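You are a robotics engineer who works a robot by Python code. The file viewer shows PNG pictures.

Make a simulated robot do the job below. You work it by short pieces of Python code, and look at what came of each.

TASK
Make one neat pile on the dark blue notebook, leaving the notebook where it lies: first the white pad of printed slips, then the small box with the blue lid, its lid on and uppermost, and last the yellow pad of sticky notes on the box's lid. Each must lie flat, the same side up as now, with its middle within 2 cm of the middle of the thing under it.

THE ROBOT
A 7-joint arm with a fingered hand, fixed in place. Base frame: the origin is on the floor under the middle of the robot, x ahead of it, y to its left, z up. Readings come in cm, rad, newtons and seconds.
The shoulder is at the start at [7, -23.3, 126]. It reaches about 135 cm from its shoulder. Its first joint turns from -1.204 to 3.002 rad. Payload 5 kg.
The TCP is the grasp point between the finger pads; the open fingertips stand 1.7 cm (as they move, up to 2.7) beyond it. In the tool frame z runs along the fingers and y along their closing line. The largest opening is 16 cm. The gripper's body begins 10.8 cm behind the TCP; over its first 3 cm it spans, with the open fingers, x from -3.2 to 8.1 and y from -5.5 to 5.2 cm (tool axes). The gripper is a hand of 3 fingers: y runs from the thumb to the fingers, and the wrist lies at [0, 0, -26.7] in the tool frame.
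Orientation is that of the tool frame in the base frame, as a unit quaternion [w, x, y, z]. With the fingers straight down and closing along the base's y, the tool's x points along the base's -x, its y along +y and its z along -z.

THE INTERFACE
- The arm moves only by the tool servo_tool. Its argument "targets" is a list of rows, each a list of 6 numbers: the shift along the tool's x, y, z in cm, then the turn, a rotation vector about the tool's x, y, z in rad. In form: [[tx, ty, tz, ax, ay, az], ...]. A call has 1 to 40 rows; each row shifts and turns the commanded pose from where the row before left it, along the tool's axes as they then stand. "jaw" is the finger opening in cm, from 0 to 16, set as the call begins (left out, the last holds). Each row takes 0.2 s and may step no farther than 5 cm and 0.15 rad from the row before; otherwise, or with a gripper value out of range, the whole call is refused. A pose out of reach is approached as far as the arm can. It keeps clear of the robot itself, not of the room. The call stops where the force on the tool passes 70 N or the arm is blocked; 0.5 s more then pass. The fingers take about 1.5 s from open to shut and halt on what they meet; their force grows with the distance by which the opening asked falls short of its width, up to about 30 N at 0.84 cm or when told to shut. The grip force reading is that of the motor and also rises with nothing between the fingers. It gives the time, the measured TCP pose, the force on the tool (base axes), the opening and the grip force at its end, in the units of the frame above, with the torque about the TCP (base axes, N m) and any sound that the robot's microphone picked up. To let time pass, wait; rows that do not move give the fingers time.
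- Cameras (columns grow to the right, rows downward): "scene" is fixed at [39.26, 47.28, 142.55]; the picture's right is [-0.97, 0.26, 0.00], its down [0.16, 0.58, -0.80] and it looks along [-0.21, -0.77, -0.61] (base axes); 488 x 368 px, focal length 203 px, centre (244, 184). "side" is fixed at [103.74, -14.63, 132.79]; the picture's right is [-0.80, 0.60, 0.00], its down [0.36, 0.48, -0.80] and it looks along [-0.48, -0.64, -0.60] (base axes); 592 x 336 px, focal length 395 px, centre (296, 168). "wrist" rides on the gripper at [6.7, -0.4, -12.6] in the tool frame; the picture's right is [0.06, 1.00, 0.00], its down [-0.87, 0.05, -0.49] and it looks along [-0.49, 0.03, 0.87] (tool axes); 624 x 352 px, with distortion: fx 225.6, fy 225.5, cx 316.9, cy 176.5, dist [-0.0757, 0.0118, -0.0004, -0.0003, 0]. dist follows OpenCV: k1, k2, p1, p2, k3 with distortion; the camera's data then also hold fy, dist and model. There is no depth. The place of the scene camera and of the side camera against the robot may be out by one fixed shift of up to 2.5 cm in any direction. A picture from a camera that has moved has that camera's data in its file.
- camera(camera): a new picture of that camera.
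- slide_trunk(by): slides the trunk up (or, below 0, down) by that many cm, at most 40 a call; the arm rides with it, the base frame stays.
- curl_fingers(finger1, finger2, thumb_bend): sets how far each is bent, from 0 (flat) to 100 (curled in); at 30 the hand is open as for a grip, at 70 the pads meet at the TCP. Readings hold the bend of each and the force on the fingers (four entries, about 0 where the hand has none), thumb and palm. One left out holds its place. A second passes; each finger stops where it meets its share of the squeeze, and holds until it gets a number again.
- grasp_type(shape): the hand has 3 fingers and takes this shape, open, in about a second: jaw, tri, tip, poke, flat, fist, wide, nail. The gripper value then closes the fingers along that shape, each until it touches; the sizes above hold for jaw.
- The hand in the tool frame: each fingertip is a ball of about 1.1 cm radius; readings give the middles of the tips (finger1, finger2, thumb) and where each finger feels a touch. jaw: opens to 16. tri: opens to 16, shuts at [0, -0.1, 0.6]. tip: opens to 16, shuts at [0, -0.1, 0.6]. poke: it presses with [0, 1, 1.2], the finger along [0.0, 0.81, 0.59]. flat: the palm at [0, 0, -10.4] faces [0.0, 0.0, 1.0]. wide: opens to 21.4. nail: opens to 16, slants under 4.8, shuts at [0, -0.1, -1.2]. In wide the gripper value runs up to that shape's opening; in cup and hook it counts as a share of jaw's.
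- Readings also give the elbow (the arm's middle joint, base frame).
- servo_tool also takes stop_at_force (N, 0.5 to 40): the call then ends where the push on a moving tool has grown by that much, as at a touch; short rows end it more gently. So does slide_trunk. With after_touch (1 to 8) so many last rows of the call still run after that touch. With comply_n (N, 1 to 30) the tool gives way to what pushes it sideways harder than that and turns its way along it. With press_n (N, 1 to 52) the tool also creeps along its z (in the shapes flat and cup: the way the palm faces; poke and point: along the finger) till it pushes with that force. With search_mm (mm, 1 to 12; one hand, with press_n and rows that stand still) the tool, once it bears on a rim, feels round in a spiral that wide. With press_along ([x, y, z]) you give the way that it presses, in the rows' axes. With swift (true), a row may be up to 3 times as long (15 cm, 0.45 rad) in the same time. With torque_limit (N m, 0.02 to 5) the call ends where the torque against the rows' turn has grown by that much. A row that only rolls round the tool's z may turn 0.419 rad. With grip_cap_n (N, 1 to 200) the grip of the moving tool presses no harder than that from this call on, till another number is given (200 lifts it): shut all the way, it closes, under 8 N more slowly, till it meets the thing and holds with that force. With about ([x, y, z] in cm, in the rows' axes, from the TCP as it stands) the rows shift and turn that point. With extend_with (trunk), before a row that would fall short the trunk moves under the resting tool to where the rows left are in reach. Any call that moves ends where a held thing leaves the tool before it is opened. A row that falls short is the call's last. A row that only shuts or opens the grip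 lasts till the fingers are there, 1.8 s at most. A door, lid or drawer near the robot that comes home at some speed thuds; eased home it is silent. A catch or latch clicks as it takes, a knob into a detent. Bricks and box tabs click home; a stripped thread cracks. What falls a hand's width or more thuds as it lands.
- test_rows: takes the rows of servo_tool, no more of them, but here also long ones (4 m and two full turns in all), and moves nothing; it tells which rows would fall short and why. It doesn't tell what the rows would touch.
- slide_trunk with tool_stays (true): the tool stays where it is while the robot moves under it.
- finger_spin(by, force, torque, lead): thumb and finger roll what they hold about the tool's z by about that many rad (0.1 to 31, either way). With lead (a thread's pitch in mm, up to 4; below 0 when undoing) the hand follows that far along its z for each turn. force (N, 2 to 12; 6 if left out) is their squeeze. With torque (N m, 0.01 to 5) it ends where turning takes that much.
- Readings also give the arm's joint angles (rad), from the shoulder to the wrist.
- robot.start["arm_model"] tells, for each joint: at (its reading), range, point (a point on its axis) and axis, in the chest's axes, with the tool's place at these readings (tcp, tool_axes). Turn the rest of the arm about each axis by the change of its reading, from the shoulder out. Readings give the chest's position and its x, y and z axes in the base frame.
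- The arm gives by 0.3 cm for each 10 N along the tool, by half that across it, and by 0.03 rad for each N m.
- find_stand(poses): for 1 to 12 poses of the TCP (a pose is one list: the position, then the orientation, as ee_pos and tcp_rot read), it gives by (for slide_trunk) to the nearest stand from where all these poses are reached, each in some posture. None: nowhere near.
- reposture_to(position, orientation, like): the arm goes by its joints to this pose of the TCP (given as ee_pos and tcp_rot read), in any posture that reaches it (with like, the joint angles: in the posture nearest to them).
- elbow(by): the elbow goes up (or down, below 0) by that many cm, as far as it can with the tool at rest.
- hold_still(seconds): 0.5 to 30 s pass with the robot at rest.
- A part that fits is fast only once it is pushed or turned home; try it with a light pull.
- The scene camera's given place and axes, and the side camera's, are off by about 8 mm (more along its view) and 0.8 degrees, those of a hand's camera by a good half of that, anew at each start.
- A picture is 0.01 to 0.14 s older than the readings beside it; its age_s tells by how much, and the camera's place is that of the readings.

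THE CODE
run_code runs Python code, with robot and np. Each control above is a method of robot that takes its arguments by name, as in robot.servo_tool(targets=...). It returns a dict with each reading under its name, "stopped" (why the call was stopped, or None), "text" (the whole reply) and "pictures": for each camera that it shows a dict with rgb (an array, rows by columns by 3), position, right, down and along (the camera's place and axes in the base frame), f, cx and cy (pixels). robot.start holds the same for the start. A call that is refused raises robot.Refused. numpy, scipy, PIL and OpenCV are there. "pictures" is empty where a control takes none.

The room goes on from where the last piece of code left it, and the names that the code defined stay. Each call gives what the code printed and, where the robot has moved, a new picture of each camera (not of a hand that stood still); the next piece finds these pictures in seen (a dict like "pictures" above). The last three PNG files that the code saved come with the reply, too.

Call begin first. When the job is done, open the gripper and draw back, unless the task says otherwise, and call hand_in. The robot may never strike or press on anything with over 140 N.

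Request:
begin()

```text
The code runs in /workdir/runs/start0.
time: 0.0
ee_pos: [40.29, -56.52, 97.5]
tcp_rot: [0.0, 0.0, 1.0, 0.0]
force: [0.3, 0.0, 0.1]
torque: [0.0, -0.01, -0.01]
width: 15.98
gripper_force: 0.0
shape: jaw
bend: [30.0, 30.0, 30.0]
finger forces: [0.1, 0.0, 0.0, 0.0, 0.1, 0.1]
fingertips: [[1.56, 8.99, 0.68], [-1.51, 8.94, 0.74], [0.0, -9.24, 0.45]]
joint angles: [0.353, 1.92, -0.405, 2.384, -1.312, 0.197, 0.709]
elbow: [4.14, -76.2, 143.9]
trunk travel left (down, up): [-65.0, 29.0]
chest position: [0.22, -0.75, 125.89]
chest axes: [[1.0, 0.0, -0.0015], [0.0, 1.0, 0.0059], [0.0015, -0.0059, 1.0]]
at 0 s; pictures: scene, wrist, side
```

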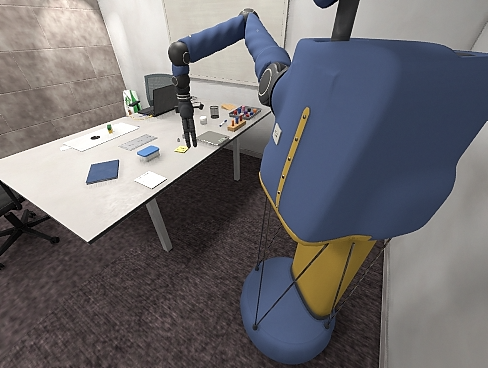

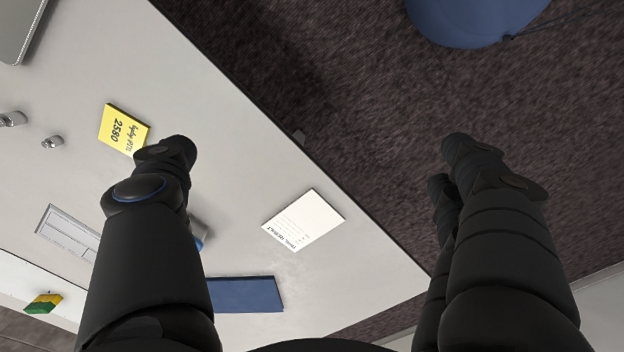

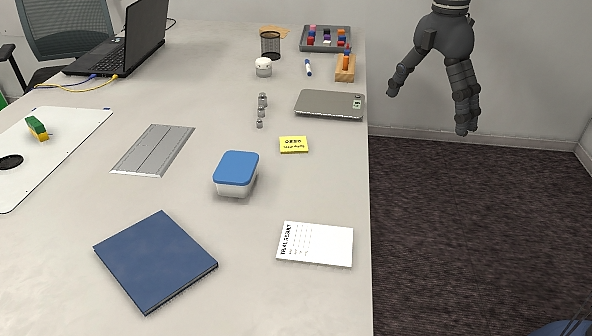

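```python
import cv2, json
from PIL import Image
print(robot.start.keys())
print(robot.start['arm_model'])
for k,p in robot.start['pictures'].items():
    print(k,{a:b for a,b in p.items() if a!='rgb'})
def save(p,name,box=None,s=3):
    im=Image.fromarray(np.asarray(p['rgb']).astype(np.uint8))
    if box: im=im.crop(box)
    im=im.resize((im.width*s,im.height*s),Image.BICUBIC)
    im.save(name)
P0=robot.start['pictures']
save(P0['side'],'a.png',(70,110,390,330),4)
save(P0['scene'],'b.png',(60,110,260,250),6)
save(P0['wrist'],'c.png',None,2)
```

```text
dict_keys(['stopped', 'text', 'time', 'ee_pos', 'tcp_rot', 'force', 'torque', 'width', 'gripper_force', 'shape', 'bend', 'finger forces', 'fingertips', 'joint angles', 'elbow', 'trunk travel left (down, up)', 'chest position', 'chest axes', 'pictures', 'arm_model'])
{'at': [0.35308, 1.92021, -0.40457, 2.38412, -1.31196, 0.19652, 0.70895], 'range': [[-1.15192, 2.96706], [-0.40143, 2.56563], [-2.56563, 2.56563], [0.03491, 2.51327], [-1.46608, 1.46608], [-2.00713, 2.00713], [-3.00197, 3.00197]], 'point': [[6.81, -13.78, 0.15], [6.81, -22.57, 0.2], [4.81, -38.37, 5.7], [3.86, -75.74, 18.44], [38.8, -53.57, 8.36], [40.02, -55.07, -0.86], [40.03, -55.13, -6.36]], 'axis': [[0.0, -1.0, 0.0059], [-0.9378, -0.002, -0.3472], [-0.1189, -0.9376, 0.3267], [0.0692, 0.3204, 0.9448], [0.638, -0.7423, 0.2049], [0.7591, 0.6509, -0.0054], [0.0023, -0.011, -0.9999]], 'slides': [False, False, False, False, False, False, False], 'tcp': [40.08, -55.37, -27.53], 'tool_axes': [[-1.0, 0.0, -0.0023], [0.0, 0.9999, -0.011], [0.0023, -0.011, -0.9999]]}
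scene {'position': array([ 39.26,  47.28, 142.55]), 'right': array([-0.9656,  0.2602,  0.    ]), 'down': array([ 0.1577,  0.585 , -0.7955]), 'along': array([-0.207 , -0.7681, -0.6059]), 'f': 203.3, 'cx': 244.0, 'cy': 184.0, 'age_s': 0.117}
wrist {'position': array([ 33.88, -56.85, 110.18]), 'right': array([-6.300e-02,  9.981e-01,  2.000e-04]), 'down': array([0.8695, 0.0547, 0.491 ]), 'along': array([ 0.49  ,  0.0311, -0.8712]), 'f': 225.6, 'cx': 316.9, 'cy': 176.5, 'fy': 225.5, 'dist': array([-0.0757,  0.0118, -0.0004, -0.0003,  0.    ]), 'model': 'radial', 'age_s': 0.106}
side {'position': array([103.74, -14.63, 132.79]), 'right': array([-0.8037,  0.5951,  0.    ]), 'down': array([ 0.3555,  0.4802, -0.8019]), 'along': array([-0.4772, -0.6445, -0.5975]), 'f': 394.6, 'cx': 296.0, 'cy': 168.0, 'age_s': 0.126}
at 0 s; pictures: a.png, b.png, c.png
```

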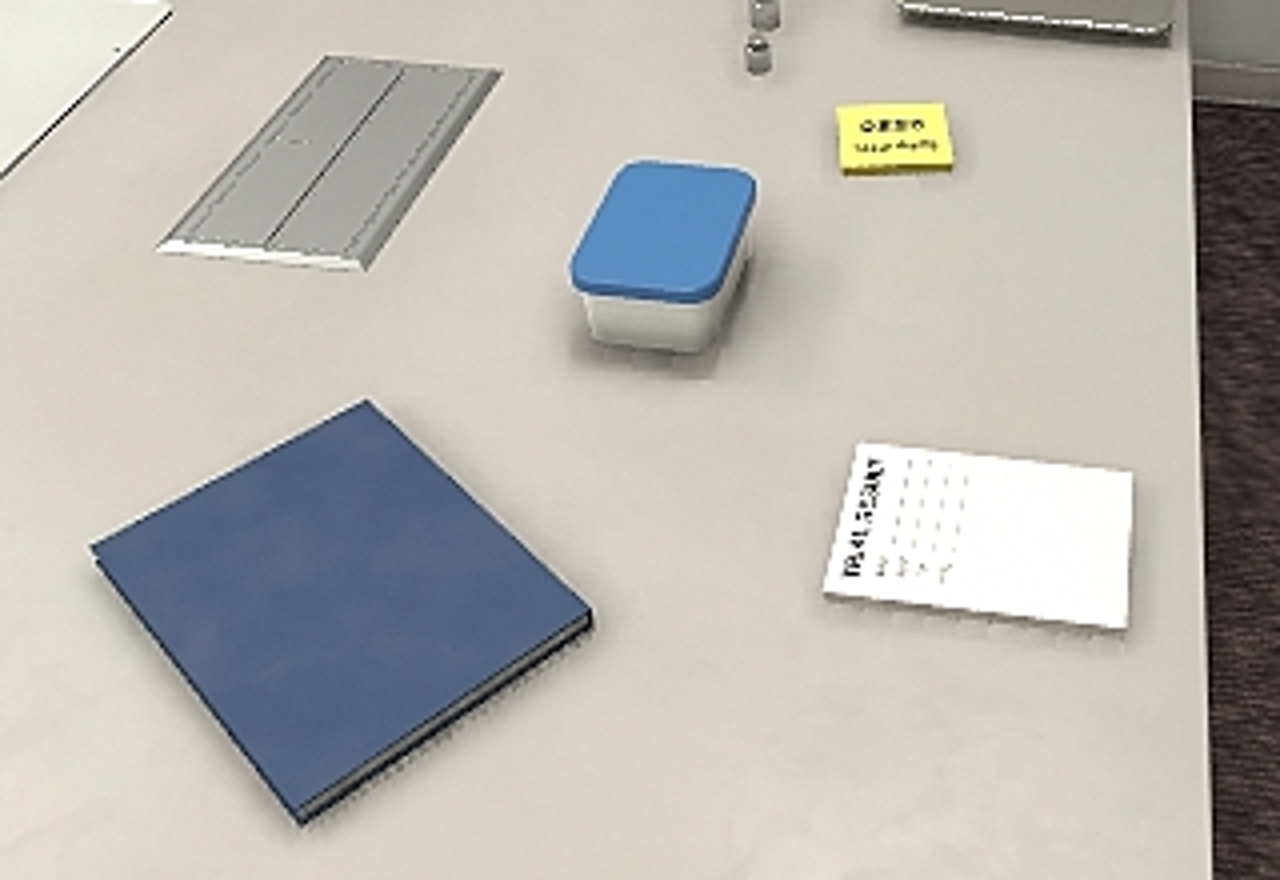

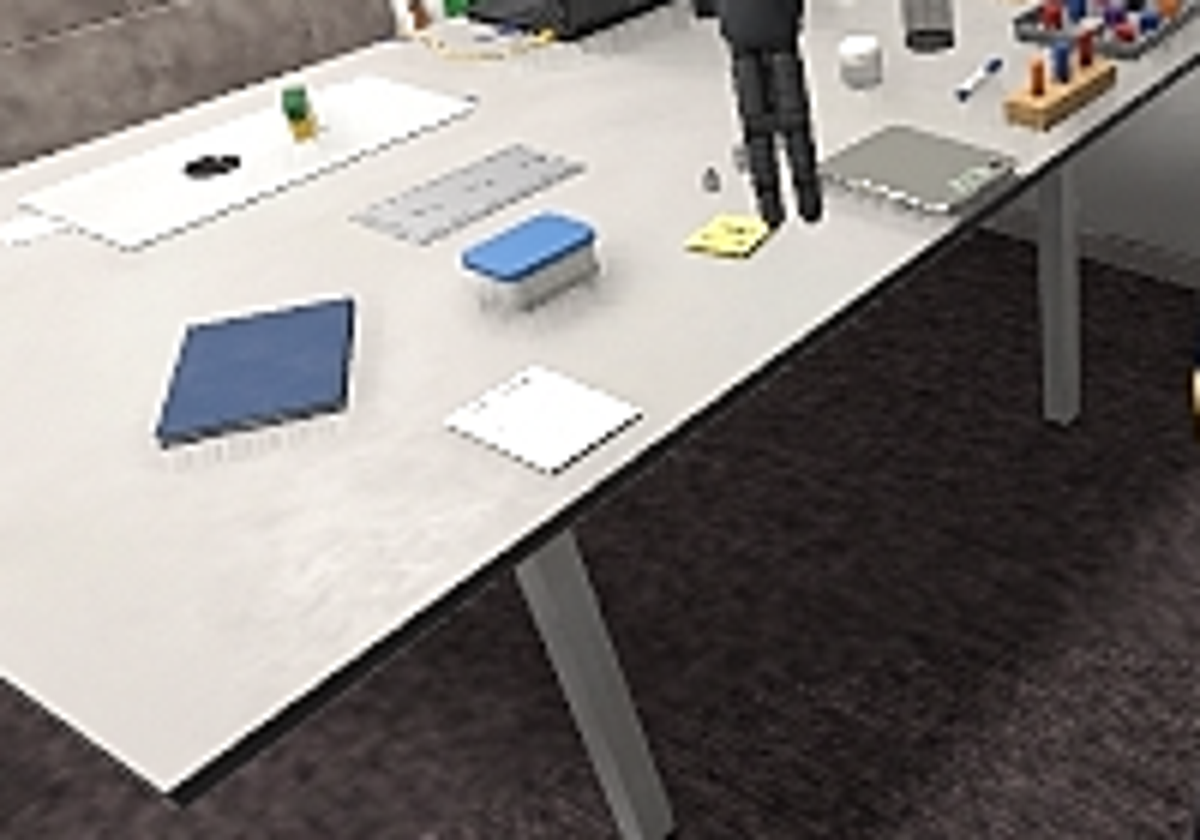

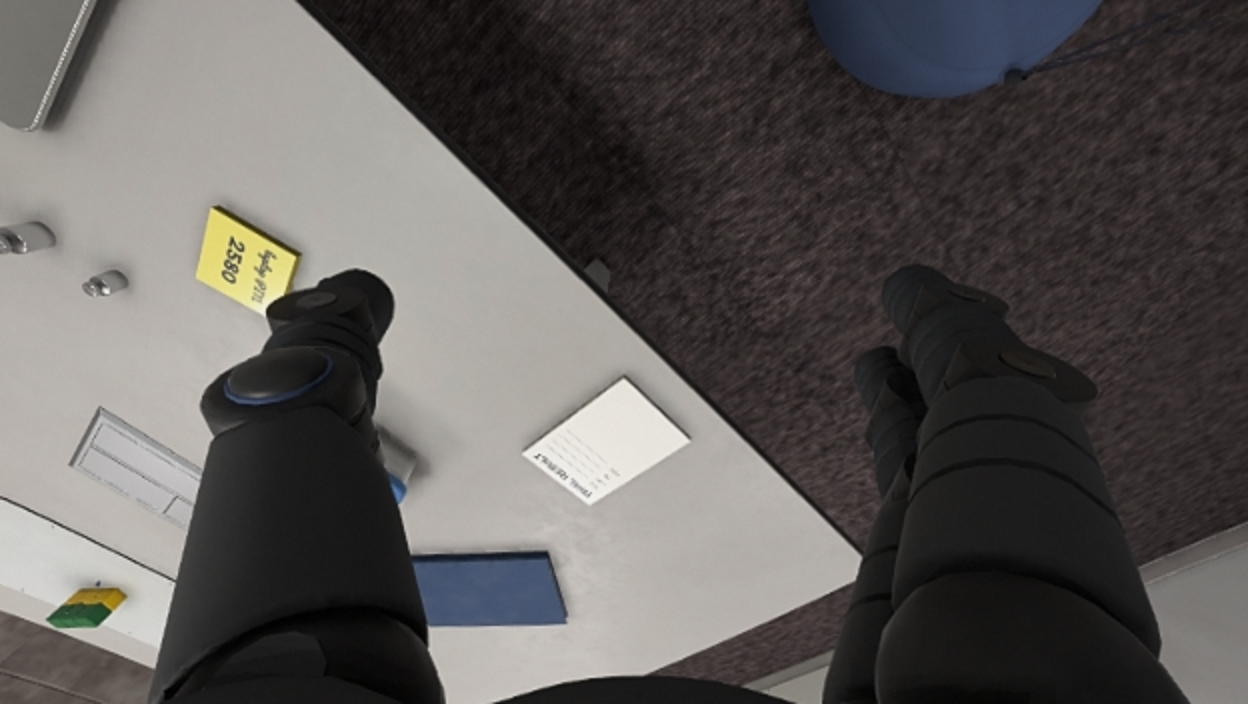

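```python
from scipy.spatial.transform import Rotation as Rot
def ray(p,u,v):
    if 'dist' in p:
        K=np.array([[p['f'],0,p['cx']],[0,p['fy'],p['cy']],[0,0,1.]])
        x,y=cv2.undistortPointsIter(np.array([[[u,v]]],float),K,np.array(p['dist'],float),None,None,(cv2.TERM_CRITERIA_COUNT|cv2.TERM_CRITERIA_EPS,100,1e-9))[0,0]
    else:
        x=(u-p['cx'])/p['f'];y=(v-p['cy'])/p['f']
    d=np.array(p['along'])+x*np.array(p['right'])+y*np.array(p['down'])
    return np.array(p['position'],float),d/np.linalg.norm(d)
def onz(p,u,v,z):
    o,d=ray(p,u,v);return o+d*(z-o[2])/d[2]
def proj(p,X):
    X=np.atleast_2d(X)-np.array(p['position'])
    c=np.stack([X@p['right'],X@p['down'],X@p['along']],1)
    if 'dist' in p:
        K=np.array([[p['f'],0,p['cx']],[0,p['fy'],p['cy']],[0,0,1.]])
        return cv2.projectPoints(c,np.zeros(3),np.zeros(3),K,np.array(p['dist'],float))[0][:,0]
    return np.stack([p['cx']+p['f']*c[:,0]/c[:,2],p['cy']+p['f']*c[:,1]/c[:,2]],1)
def tri(obs):
    A=np.zeros((3,3));b=np.zeros(3);rs=[]
    for p,u,v in obs:
        o,d=ray(p,u,v);M=np.eye(3)-np.outer(d,d);A+=M;b+=M@o;rs.append((o,M))
    X=np.linalg.solve(A,b)
    return X,[round(float(np.linalg.norm(M@(X-o))),2) for o,M in rs]
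np.set_printoptions(precision=2,suppress=True)
S=lambda x,y:(P0['side'],70+x/4,110+y/4)
C=lambda x,y:(P0['scene'],60+x/6,110+y/6)
W=lambda x,y:(P0['wrist'],x/2,y/2)
for n,o in dict(w1=[S(858,442),C(535,364),W(522,453)],w2=[S(1134,472),C(644,413),W(625,377)],w3=[S(1127,628),C(553,472),W(690,439)],w4=[S(824,591),C(445,425),W(590,505)],
   y1=[S(836,106),W(196,277)],y2=[S(945,103),W(213,207)],y3=[S(954,165),W(298,256)],
   n1=[S(593,608),C(347,402),W(549,552)] ,n2=[S(300,812),C(157,438),W(566,622)],n3=[S(367,400),C(354,297)],n4=[S(90,547),C(187,325)]).items():
    print(n,*tri(o), tri(o[::2])[0] if len(o)==3 else '')
```

```text
w1 [ 68.34 -66.85  73.04] [1.22, 1.23, 0.24] [ 68.66 -66.78  72.  ]
w2 [ 57.72 -56.15  72.73] [0.99, 0.97, 0.05] [ 58.07 -55.95  71.89]
w3 [ 65.3  -48.71  72.75] [0.97, 0.94, 0.17] [ 65.62 -48.43  71.94]
w4 [ 75.88 -59.19  72.83] [0.92, 0.77, 0.2] [ 76.19 -59.05  72.23]
y1 [ 49.55 -96.69  71.78] [0.63, 0.63] 
y2 [ 42.91 -92.36  71.75] [0.67, 0.67] 
y3 [ 47.14 -85.92  71.46] [0.67, 0.67] 
n1 [ 85.38 -64.7   73.07] [0.93, 1.11, 0.36] [ 85.77 -64.58  72.22]
n2 [100.84 -62.36  73.48] [1.19, 1.07, 0.33] [101.24 -62.25  72.64]
n3 [ 88.69 -84.95  73.84] [1.17, 1.17] 
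n4 [103.81 -81.78  74.67] [1.15, 1.15]
at 0 s; pictures: none, as the robot has not moved
```

```python
last=robot.start
def Rq(q): return Rot.from_quat([q[1],q[2],q[3],q[0]])
def qR(R):
    q=R.as_quat();return [float(q[3]),float(q[0]),float(q[1]),float(q[2])]
R0=Rq([0,0,1,0])
def Ryaw(d): return Rot.from_euler('z',d,degrees=True)*R0
def rows_to(pos,R,step=3.0,astep=0.1,frm=None):
    p0,Ra=(np.array(last['ee_pos']),Rq(last['tcp_rot'])) if frm is None else frm
    pos=np.array(pos,float)
    rv=(Ra.inv()*R).as_rotvec()
    n=max(1,int(np.ceil(max(np.linalg.norm(pos-p0)/step,np.linalg.norm(rv)/astep))))
    rows=[];Rc=Ra
    for i in range(n):
        rows.append([float(x) for x in list(Rc.inv().apply((pos-p0)/n))+list(rv/n)])
        Rc=Rc*Rot.from_rotvec(rv/n)
    return rows
def show(r):
    R=Rq(r['tcp_rot']);e=(R*R0.inv()).as_euler('xyz',degrees=True)
    print('t',r['time'],'pos',r['ee_pos'],'rpy',e,'F',r['force'],'T',r['torque'],'w',r['width'],'gf',r['gripper_force'],'ff',r['finger forces'],'stop',r['stopped'])
def servo(rows,**k):
    global last
    last=robot.servo_tool(targets=rows,**k);show(last);return last
def go(pos,R=None,step=3.0,astep=0.1,**k):
    if R is None:R=Rq(last['tcp_rot'])
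    rows=rows_to(pos,R,step,astep)
    for i in range(0,len(rows),40):
        r=servo(rows[i:i+40],**k)
        if r['stopped']:break
    return r
def pic(c='wrist'): return robot.camera(camera=c)['pictures'][c]
for y in (-81,99,9,-171):
    print(y,robot.find_stand(poses=[[94.7,-73.3,73]+qR(Ryaw(y)),[94.7,-73.3,90]+qR(Ryaw(y))])['text'])
print(robot.test_rows(targets=rows_to([66,-56.5,92],Ryaw(-45)))['text'])
```

```text
-81 by: -10.0
99 by: -10.0
9 by: -10.0
-171 by: -10.0
every row is in reach
fingertips at the last pose, as now bent (base frame): [[71.3, -49.0, 91.6], [73.4, -51.1, 91.6], [59.5, -62.9, 91.8]]
at 0 s; pictures: scene, wrist, side
```

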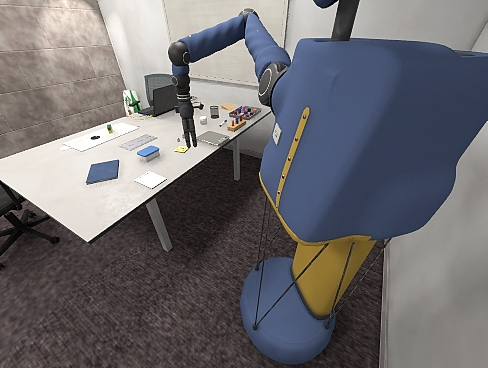

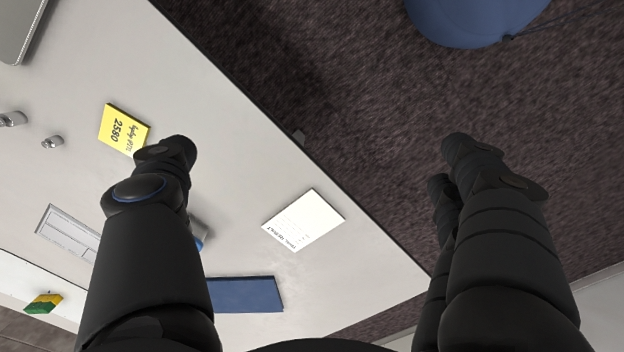

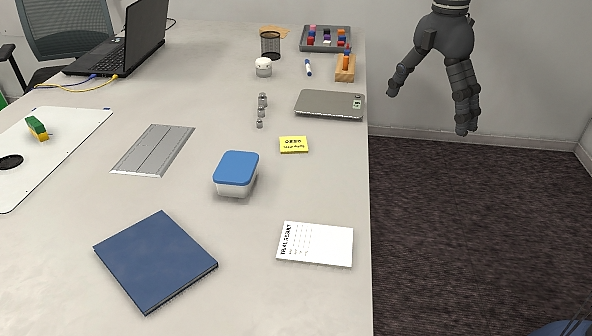

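```python
last=robot.slide_trunk(by=-16,tool_stays=True);show(last);print(last['elbow'],last['joint angles'])
go([64,-54.5,90],Ryaw(-45));print(last['elbow'],last['joint angles'])
V={}
V['a']=pic();save(V['a'],'a.png',None,2)
```

```text
t 3.0 pos [40.3, -56.53, 97.55] rpy [0.11 0.11 0.  ] F [0.7, -0.7, 0.1] T [-0.01, -0.05, -0.03] w 15.99 gf 0.1 ff [0.0, 0.1, 0.0, 0.0, 0.0, 0.0] stop None
[0.29, -72.08, 136.86] [0.384, 2.096, -0.161, 2.327, -1.408, 0.525, 0.654]
t 5.8 pos [64.09, -54.47, 90.15] rpy [ -0.32  -0.13 -45.18] F [0.1, -0.2, -0.1] T [-0.01, -0.01, 0.03] w 15.99 gf 0.0 ff [0.1, 0.1, 0.0, 0.0, 0.0, 0.0] stop None
[24.77, -66.02, 142.28] [-0.403, 2.265, 0.225, 1.958, -1.07, 0.469, 1.522]
at 6 s; pictures: scene, wrist, side, a.png
```

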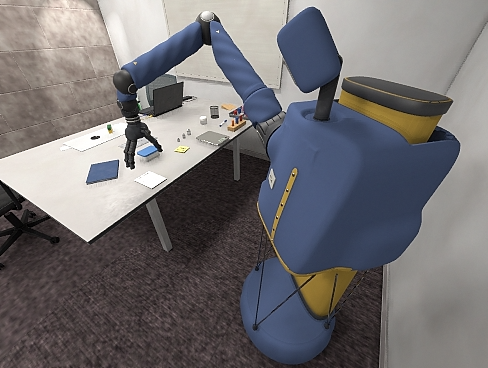

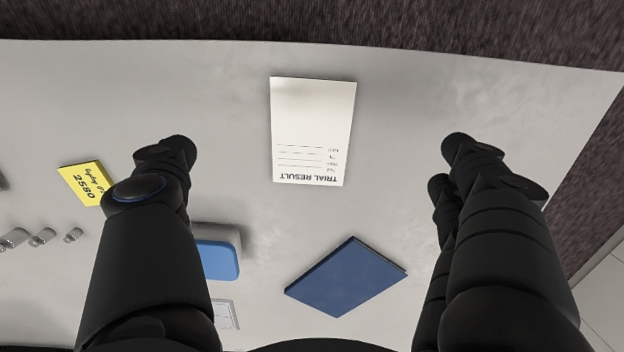

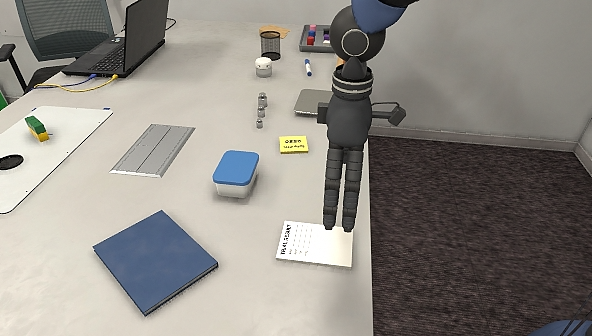

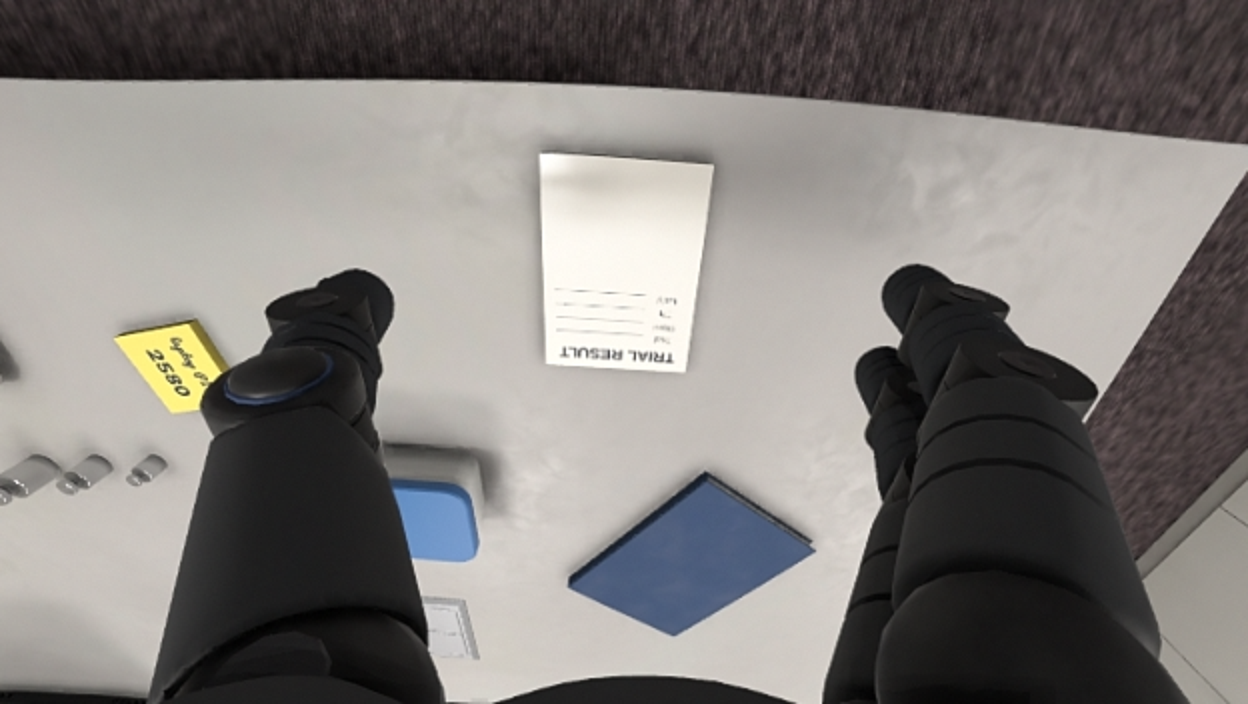

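```python
go([92,-70,88],Ryaw(-81));print(last['elbow'],last['joint angles'])
V['n']=pic();save(V['n'],'a.png',None,2)
go([70,-83,90],Ryaw(-45));print(last['elbow'],last['joint angles'])
V['b']=pic();save(V['b'],'b.png',None,2)
go([48,-91,86],Ryaw(-35));print(last['elbow'],last['joint angles'])
V['y']=pic();save(V['y'],'c.png',None,2)
```

```text
t 8.6 pos [92.01, -69.77, 88.14] rpy [  0.01   0.16 -80.92] F [0.0, -0.4, -0.2] T [-0.04, 0.0, 0.01] w 15.99 gf 0.1 ff [0.1, 0.0, 0.0, 0.0, 0.0, 0.0] stop None
[48.75, -53.94, 131.78] [-1.019, 2.546, 0.307, 0.918, -1.042, 0.897, 1.691]
t 11.1 pos [70.11, -83.1, 89.88] rpy [  0.24  -0.27 -45.18] F [-0.3, -0.4, -1.1] T [0.06, 0.01, -0.01] w 15.99 gf 0.0 ff [0.0, 0.0, 0.1, 0.1, 0.0, 0.0] stop None
[30.01, -64.99, 139.96] [-0.555, 2.307, -0.065, 1.358, -0.932, 0.737, 1.03]
t 13.8 pos [47.76, -91.09, 86.21] rpy [ -0.14   0.44 -35.02] F [-0.3, 0.0, 0.7] T [0.02, 0.02, -0.02] w 15.99 gf 0.0 ff [0.1, 0.0, 0.1, 0.1, 0.1, 0.0] stop None
[12.88, -70.17, 140.87] [-0.08, 2.197, -0.555, 1.602, -0.906, 0.6, 0.696]
at 14 s; pictures: scene, wrist, side, a.png, b.png, c.png
```

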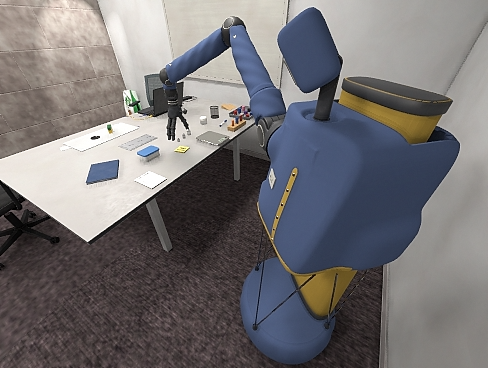

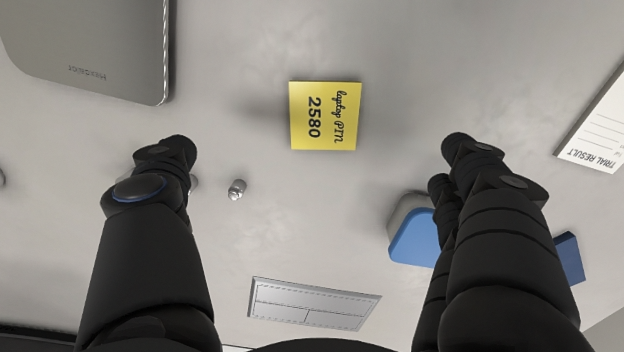

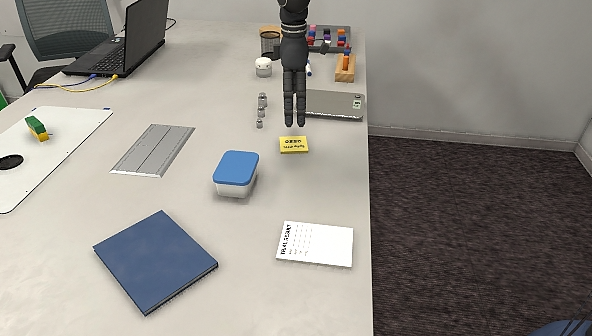

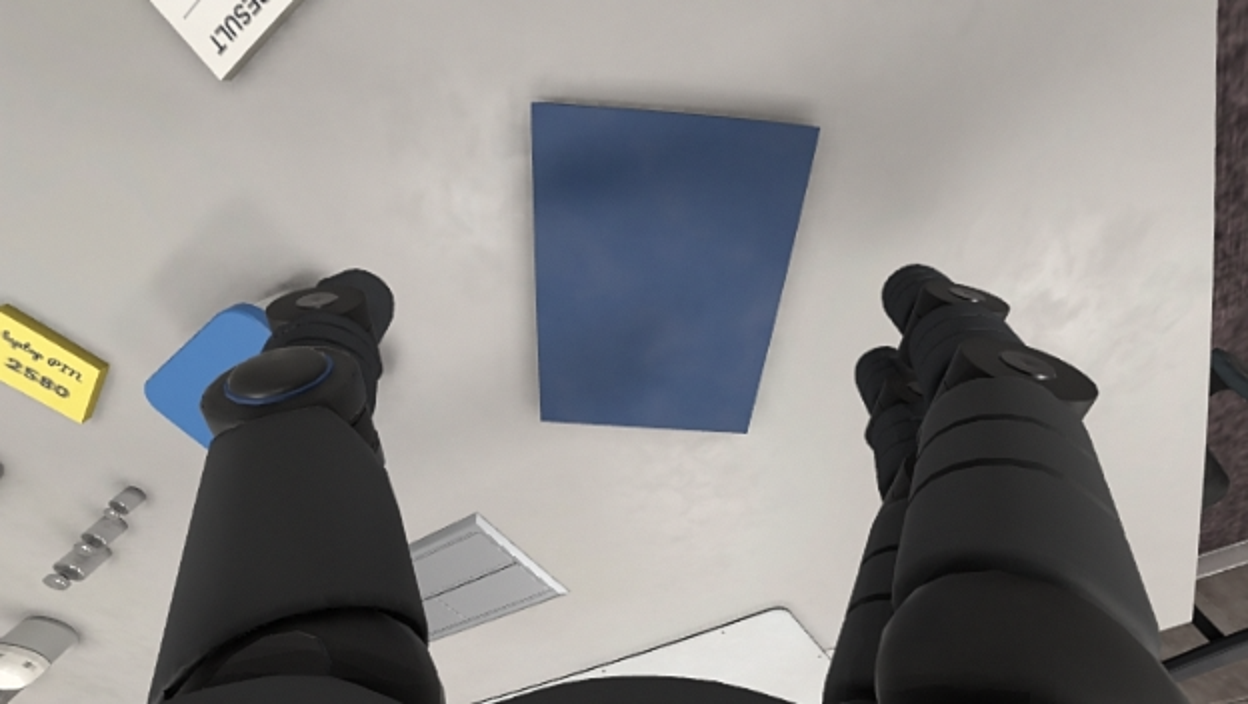

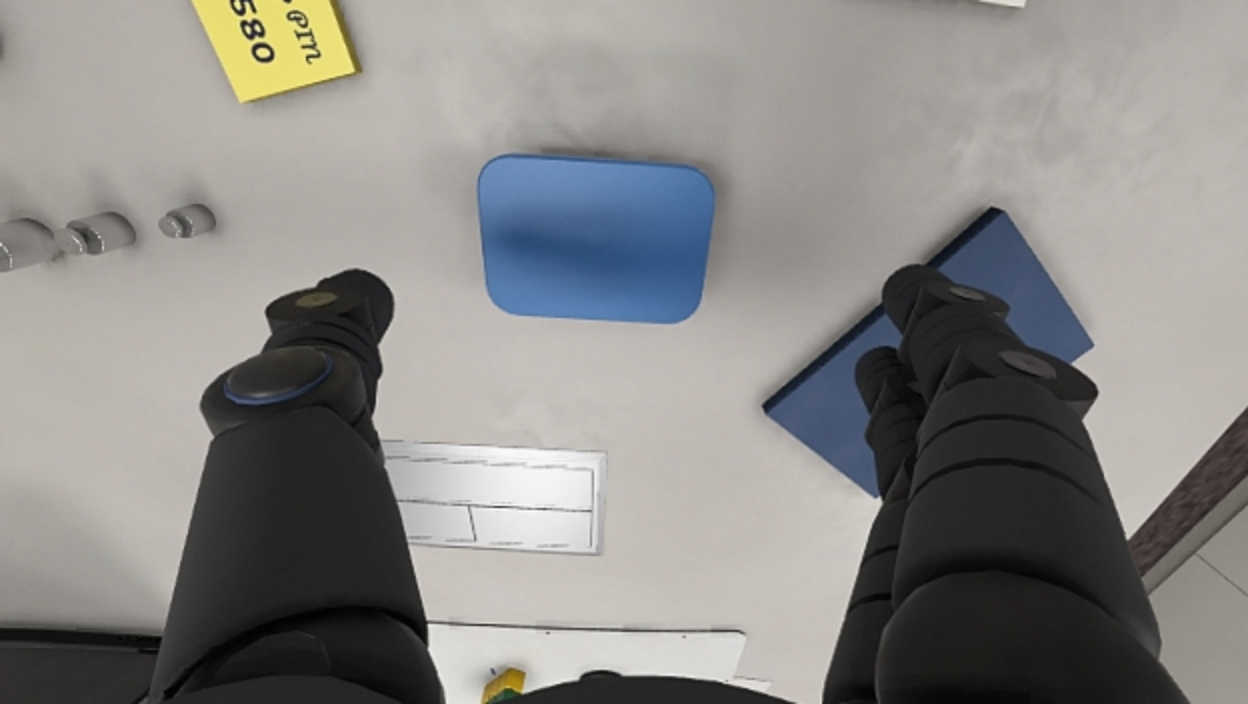

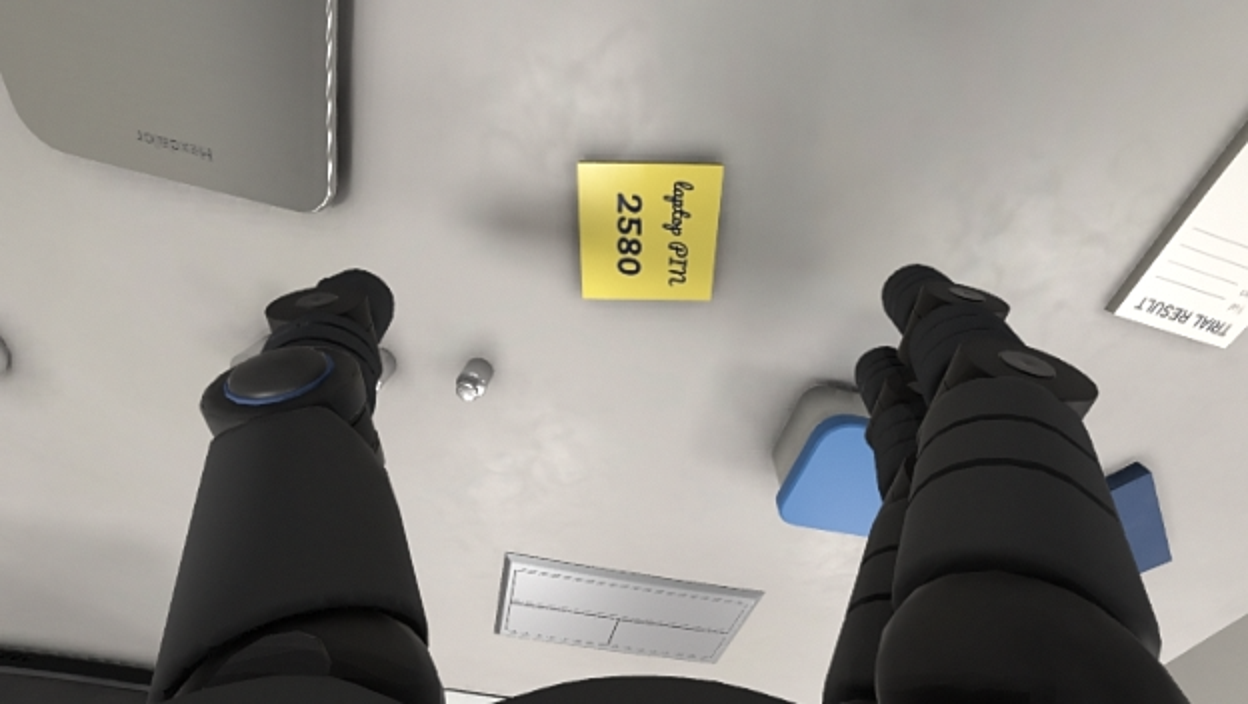

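```python
from scipy.optimize import least_squares
V['0']=P0['wrist']
obs={'0':dict(w1=(522,453),w2=(625,377),w3=(690,439),w4=(590,505),y1=(196,277),y2=(213,208),y3=(298,256),n2=(566,623)),
'a':dict(w1=(546,364),w2=(540,153),w3=(714,164),w4=(686,373),y2=(117,337),y3=(191,322),y1=(171,413),n1=(706,479),n2=(815,550),n4=(674,635),n3=(569,586)),
'n':dict(n1=(531,102),n2=(820,127),n4=(747,433),n3=(541,420),w1=(221,79),y1=(83,422),y4=(102,371)),
'b':dict(y1=(240,102),y4=(356,71),n1=(1002,210),n2=(1094,345),n3=(767,414),w4=(1025,7)),
'y':dict(y2=(578,161),y3=(723,165),y4=(711,300),y1=(583,298),w1=(1114,315),w4=(1226,348),n1=(1150,472),n2=(1171,559))}
names=sorted({k for o in obs.values() for k in o})
X0={n:tri([(V[v],o[n][0]/2,o[n][1]/2) for v,o in obs.items() if n in o]) for n in names}
for n in names:print(n,*X0[n])
def corr(p,c):
    M=np.stack([p['right'],p['down'],p['along']],1)
    q=dict(p);q['position']=np.array(p['position'])+M@c[:3]
    M2=M@Rot.from_rotvec(c[3:6]).as_matrix()
    q['right'],q['down'],q['along']=M2.T
    return q
def res(x):
    c=x[:6];X=dict(zip(names,x[6:].reshape(-1,3)));r=[]
    for v,o in obs.items():
        p=corr(V[v],c)
        for n,uv in o.items(): r+=list((proj(p,X[n])[0]-np.array(uv)/2)/0.6)
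    r+=list(c[:3]/0.35)+list(c[3:]/0.007)
    return np.array(r)
s=least_squares(res,np.r_[np.zeros(6),np.concatenate([X0[n][0] for n in names])],loss='soft_l1')
CW=s.x[:6];print(CW[:3],np.degrees(CW[3:]),np.std(res(s.x))*0.6)
X=dict(zip(names,s.x[6:].reshape(-1,3)))
def rect(P):
    P=np.array(P);e=np.roll(P,-1,0)-P
    print(' centre',P.mean(0),'sides',np.linalg.norm(e,axis=1),'ang',np.degrees(np.arctan2(e[:,1],e[:,0])))
for n in names:print(n,X[n])
for k in 'wyn':print(k);rect([X[k+str(i)] for i in (1,2,3,4)])
save(V['y'],'a.png',(530,80,624,200),9)
save(V['n'],'b.png',(0,0,200,230),5)
```

```text
n1 [ 85.21 -64.36  74.06] [0.3, 0.35, 0.17, 0.3]
n2 [100.5  -62.15  74.04] [0.57, 0.16, 0.5, 0.08, 0.25]
n3 [ 88.44 -85.15  73.82] [0.17, 0.14, 0.11]
n4 [104.21 -83.3   73.41] [0.19, 0.19]
w1 [ 67.86 -66.48  73.59] [0.39, 0.17, 0.44, 0.32]
w2 [ 57.31 -56.17  73.31] [0.05, 0.05]
w3 [ 64.92 -48.73  72.94] [0.15, 0.15]
w4 [ 75.17 -59.19  73.84] [0.31, 0.11, 0.05, 0.21]
y1 [ 49.2  -95.59  73.46] [0.19, 0.18, 0.42, 0.06, 0.27]
y2 [ 42.82 -91.53  73.44] [0.13, 0.11, 0.06]
y3 [ 46.84 -85.05  73.47] [0.17, 0.12, 0.18]
y4 [ 53.45 -89.03  73.49] [0.19, 0.18, 0.15]
[0.35 0.58 0.17] [ 0.15 -0.51 -0.5 ] 0.5279827190928955
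n1 [ 85.44 -64.67  74.01]
n2 [100.99 -62.22  73.7 ]
n3 [ 88.7  -85.35  74.13]
n4 [104.3  -83.36  73.66]
w1 [ 68.12 -66.78  73.86]
w2 [ 57.7  -56.38  73.69]
w3 [ 65.22 -48.9   73.19]
w4 [ 75.61 -59.38  73.68]
y1 [ 49.77 -95.8   74.12]
y2 [ 43.37 -91.66  74.09]
y3 [ 47.36 -85.26  73.98]
y4 [ 53.84 -89.35  74.09]
w
 centre [ 66.66 -57.86  73.6 ] sides [14.72 10.62 14.76 10.53] ang [ 135.09   44.84  -45.23 -135.34]
y
 centre [ 48.59 -90.52  74.07] sides [7.63 7.54 7.66 7.63] ang [ 147.06   58.03  -32.23 -122.23]
n
 centre [ 94.86 -73.9   73.88] sides [15.74 26.2  15.73 26.55] ang [   8.95 -117.97    7.3   135.26]
at 14 s; pictures: a.png, b.png
```

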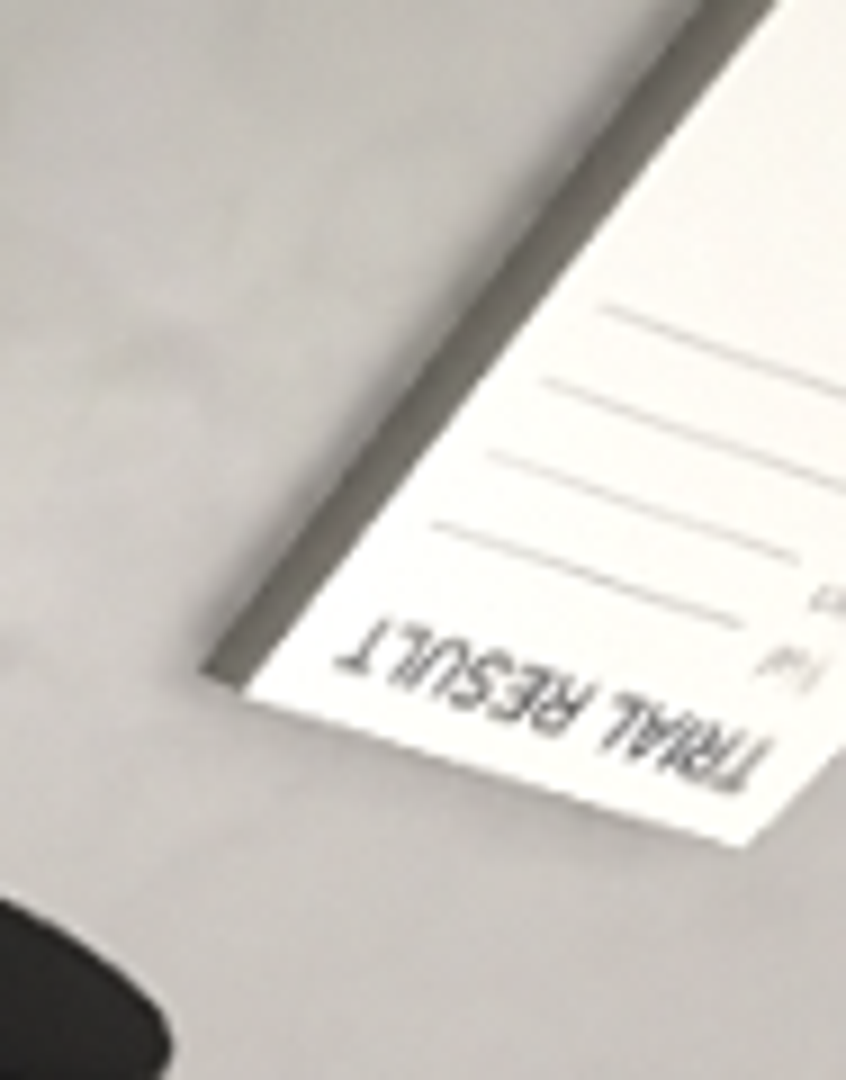

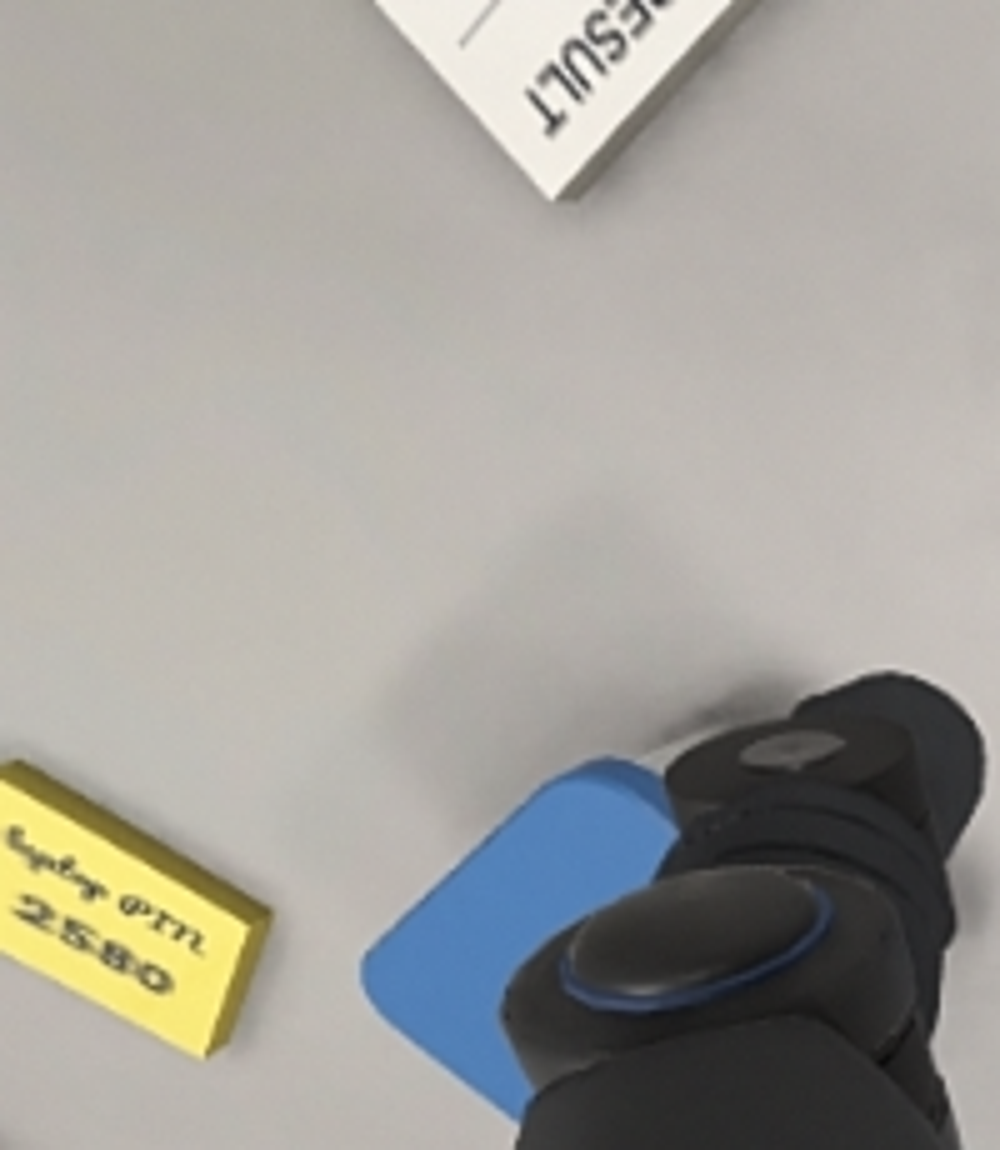

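```python
def height(p,top,bot,z):
    p=corr(p,CW);T=onz(p,*top,z)
    hs=np.linspace(0,8,801);e=[np.linalg.norm(proj(p,T-[0,0,h])[0]-bot) for h in hs]
    return hs[np.argmin(e)],min(e)
print('white',height(V['y'],(530+243/9,80+693/9),(530+198/9,80+672/9),73.6))
print('white',height(V['n'],(553/5,201/5),(575/5,200/5),73.6))
print('yellow',height(V['n'],(250/5,927/5),(273/5,912/5),74.0))
print('nb',height(V['b'],(767/2,414/2),(761/2,405/2),74.0),height(V['y'],(1150/2,472/2),(1137/2,461/2),74.0))
go([66.66,-57.86,84],Ryaw(-45.2))
Z=[[0]*6]
for j in (14,13,12,11,10,9,8,7,6,13):
    last=robot.servo_tool(targets=Z*3,jaw=j);print(j,last['width'],last['fingertips'],last['bend'])
```

```text
white (np.float64(0.77), np.float64(0.05970837659737296))
white (np.float64(0.63), np.float64(0.42333367762790736))
yellow (np.float64(0.78), np.float64(0.5617154893103679))
nb (np.float64(1.32), np.float64(1.1262717137589555)) (np.float64(1.22), np.float64(0.4439835357831186))
t 16.8 pos [66.6, -57.78, 84.07] rpy [ -0.12  -0.3  -45.18] F [-0.5, 0.1, -0.8] T [0.03, 0.0, 0.02] w 15.99 gf 0.1 ff [0.0, 0.0, 0.0, 0.0, 0.1, 0.1] stop None
14 13.97 [[1.54, 7.94, 0.65], [-1.41, 7.98, 0.77], [-0.01, -8.15, 0.52]] [35.0, 35.0, 35.0]
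13 12.88 [[1.47, 7.49, 0.68], [-1.44, 7.57, 0.68], [0.0, -7.71, 0.48]] [38.0, 38.0, 38.0]
12 11.85 [[1.44, 7.13, 0.59], [-1.48, 7.03, 0.69], [-0.04, -7.22, 0.53]] [40.0, 40.0, 41.0]
11 10.82 [[1.47, 6.52, 0.63], [-1.51, 6.5, 0.54], [-0.06, -6.69, 0.49]] [43.0, 43.0, 43.0]
10 9.75 [[1.53, 5.93, 0.57], [-1.52, 6.0, 0.65], [0.04, -6.29, 0.53]] [45.0, 45.0, 46.0]
9 9.0 [[1.49, 5.61, 0.63], [-1.53, 5.56, 0.49], [0.01, -5.73, 0.52]] [48.0, 48.0, 48.0]
8 7.92 [[1.5, 5.03, 0.62], [-1.49, 4.99, 0.62], [0.06, -5.25, 0.41]] [50.0, 50.0, 50.0]
7 6.98 [[1.47, 4.61, 0.56], [-1.54, 4.59, 0.59], [-0.01, -4.67, 0.46]] [53.0, 53.0, 53.0]
6 5.91 [[1.53, 3.98, 0.6], [-1.54, 4.01, 0.57], [0.05, -4.18, 0.54]] [55.0, 55.0, 55.0]
13 13.09 [[1.49, 7.49, 0.73], [-1.48, 7.47, 0.71], [0.02, -7.64, 0.45]] [38.0, 38.0, 38.0]
at 31 s; pictures: scene, wrist, side
```

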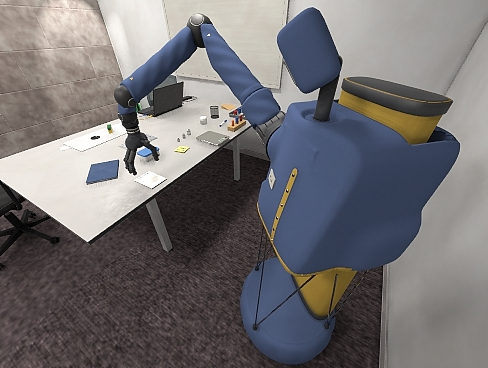

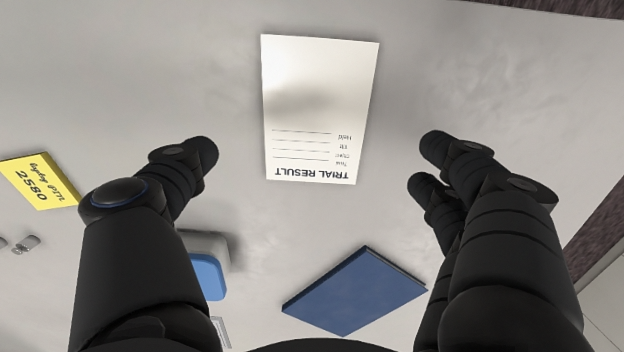

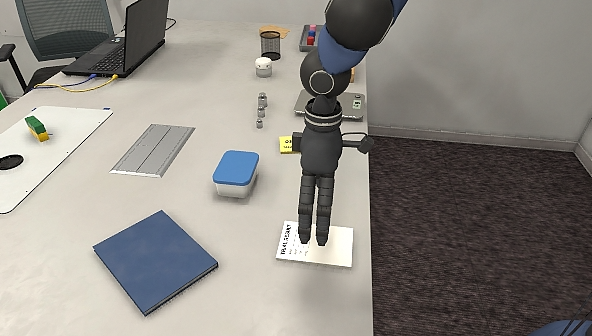

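```python
Rw=Ryaw(-45.2)
go([66.66,-57.86,77.5],Rw,step=1.5)
go([66.66,-57.86,77.5],Rw,step=1.5)
V['w2']=pic()
def overlay(p,pts,name,s=2,box=None):
    im=cv2.resize(np.asarray(p['rgb']).astype(np.uint8),None,fx=s,fy=s,interpolation=cv2.INTER_CUBIC)
    for u,v in proj(p,np.array(pts)): cv2.circle(im,(int(round(u*s)),int(round(v*s))),3,(255,0,0),1)
    im=Image.fromarray(im)
    if box: im=im.crop([b*s for b in box])
    im.save(name)
def tips(r=None):
    r=r or last
    return np.array(r['ee_pos'])+Rq(r['tcp_rot']).apply(np.array(r['fingertips']))
overlay(corr(V['w2'],CW),list(X.values())+list(tips()),'a.png')
print(tips())
```

```text
t 32.3 pos [66.63, -58.0, 77.44] rpy [ -0.42  -0.18 -45.03] F [-0.5, 1.0, -0.2] T [0.0, 0.02, 0.01] w 13.09 gf 0.1 ff [0.0, 0.0, 0.0, 0.1, 0.1, 0.1] stop None
t 32.9 pos [66.57, -57.85, 77.39] rpy [ -0.04   0.11 -45.03] F [0.6, 0.0, 0.5] T [-0.02, -0.01, -0.01] w 13.09 gf 0.1 ff [0.0, 0.0, 0.1, 0.1, 0.0, 0.1] stop None
[[ 70.81 -51.5   76.66]
 [ 72.9  -53.62  76.67]
 [ 61.15 -63.24  76.95]]
at 33 s; pictures: scene, wrist, side, a.png
```

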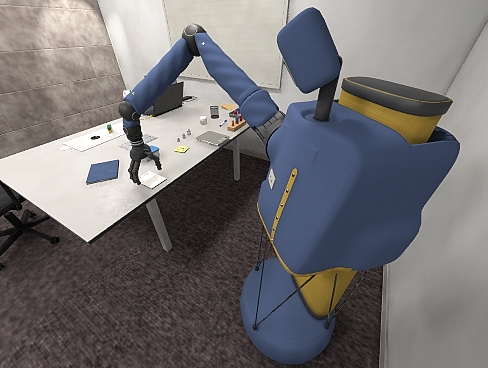

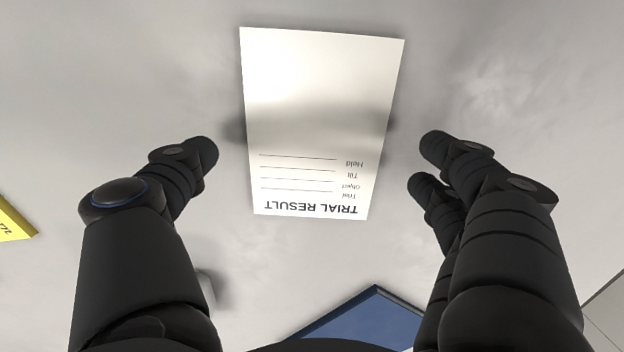

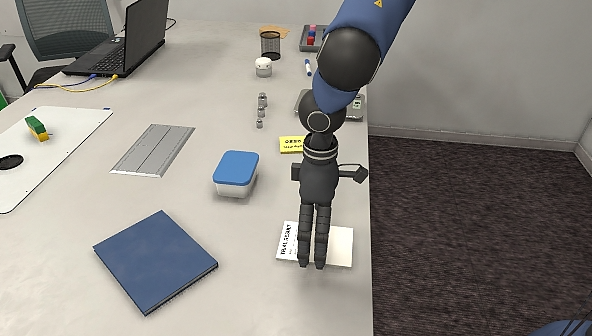

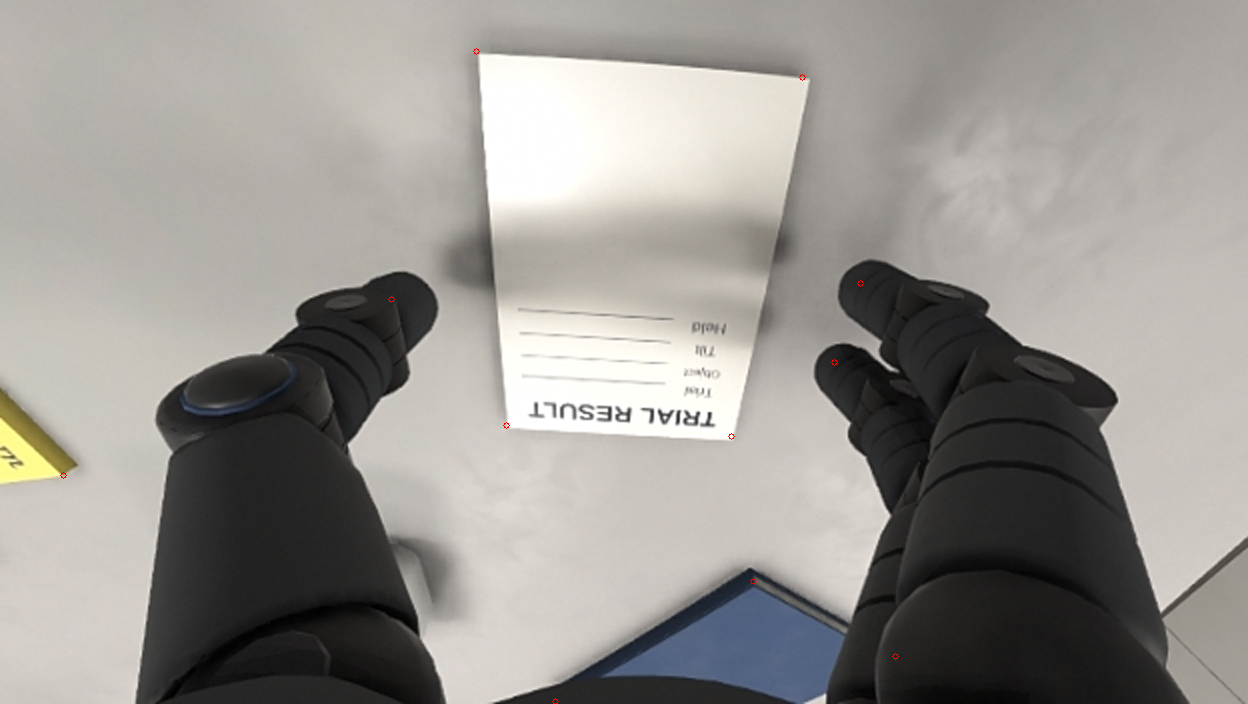

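```python
Rw=Ryaw(-45.2)*Rot.from_rotvec([-0.01,0,0])
go([66.7,-57.82,75.8],Rw,step=1)
go([66.7,-57.82,73.5],Rw,step=0.12,stop_at_force=3)
print(last['text']);print(tips())
```

```text
t 33.7 pos [66.81, -57.63, 75.95] rpy [  0.83   0.1  -45.54] F [-0.7, -0.4, 0.1] T [-0.01, 0.01, -0.01] w 13.09 gf 0.0 ff [0.0, 0.0, 0.1, 0.0, 0.1, 0.0] stop None
t 36.7 pos [66.73, -57.96, 74.88] rpy [  0.83   0.1  -45.54] F [-0.6, 0.8, 0.0] T [0.01, 0.04, 0.01] w 13.04 gf 0.0 ff [0.0, 0.1, 0.0, 0.1, 0.1, 0.0] stop stopped in row 12: the force on the tool changed by as much as was asked; the commanded pose now lies on the row's line, as far along as the tool got
time: 36.7
ee_pos: [66.73, -57.96, 74.88]
tcp_rot: [0.002, 0.387, 0.922, 0.007]
force: [-0.6, 0.8, 0.0]
torque: [0.01, 0.04, 0.01]
width: 13.04
gripper_force: 0.0
shape: jaw
bend: [38.0, 38.0, 38.0]
finger forces: [0.0, 0.1, 0.0, 0.1, 0.1, 0.0]
fingertips: [[1.49, 7.49, 0.73], [-1.48, 7.47, 0.71], [0.06, -7.74, 0.39]]
joint angles: [-0.648, 2.258, 0.152, 1.874, -0.826, 0.332, 1.52]
elbow: [31.5, -66.34, 136.44]
joints allow a turn about the tool's z of: [1.571, -4.538]
trunk travel left (down, up): [-49.0, 45.0]
chest position: [0.37, -0.72, 109.93]
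chest axes: [[1.0, 0.0, -0.0035], [0.0, 1.0, 0.0056], [0.0035, -0.0056, 1.0]]
stopped in row 12: the force on the tool changed by as much as was asked; the commanded pose now lies on the row's line, as far along as the tool got
[[ 71.04 -51.64  74.26]
 [ 73.1  -53.78  74.28]
 [ 61.17 -63.33  74.38]]
at 37 s; pictures: scene, wrist, side
```

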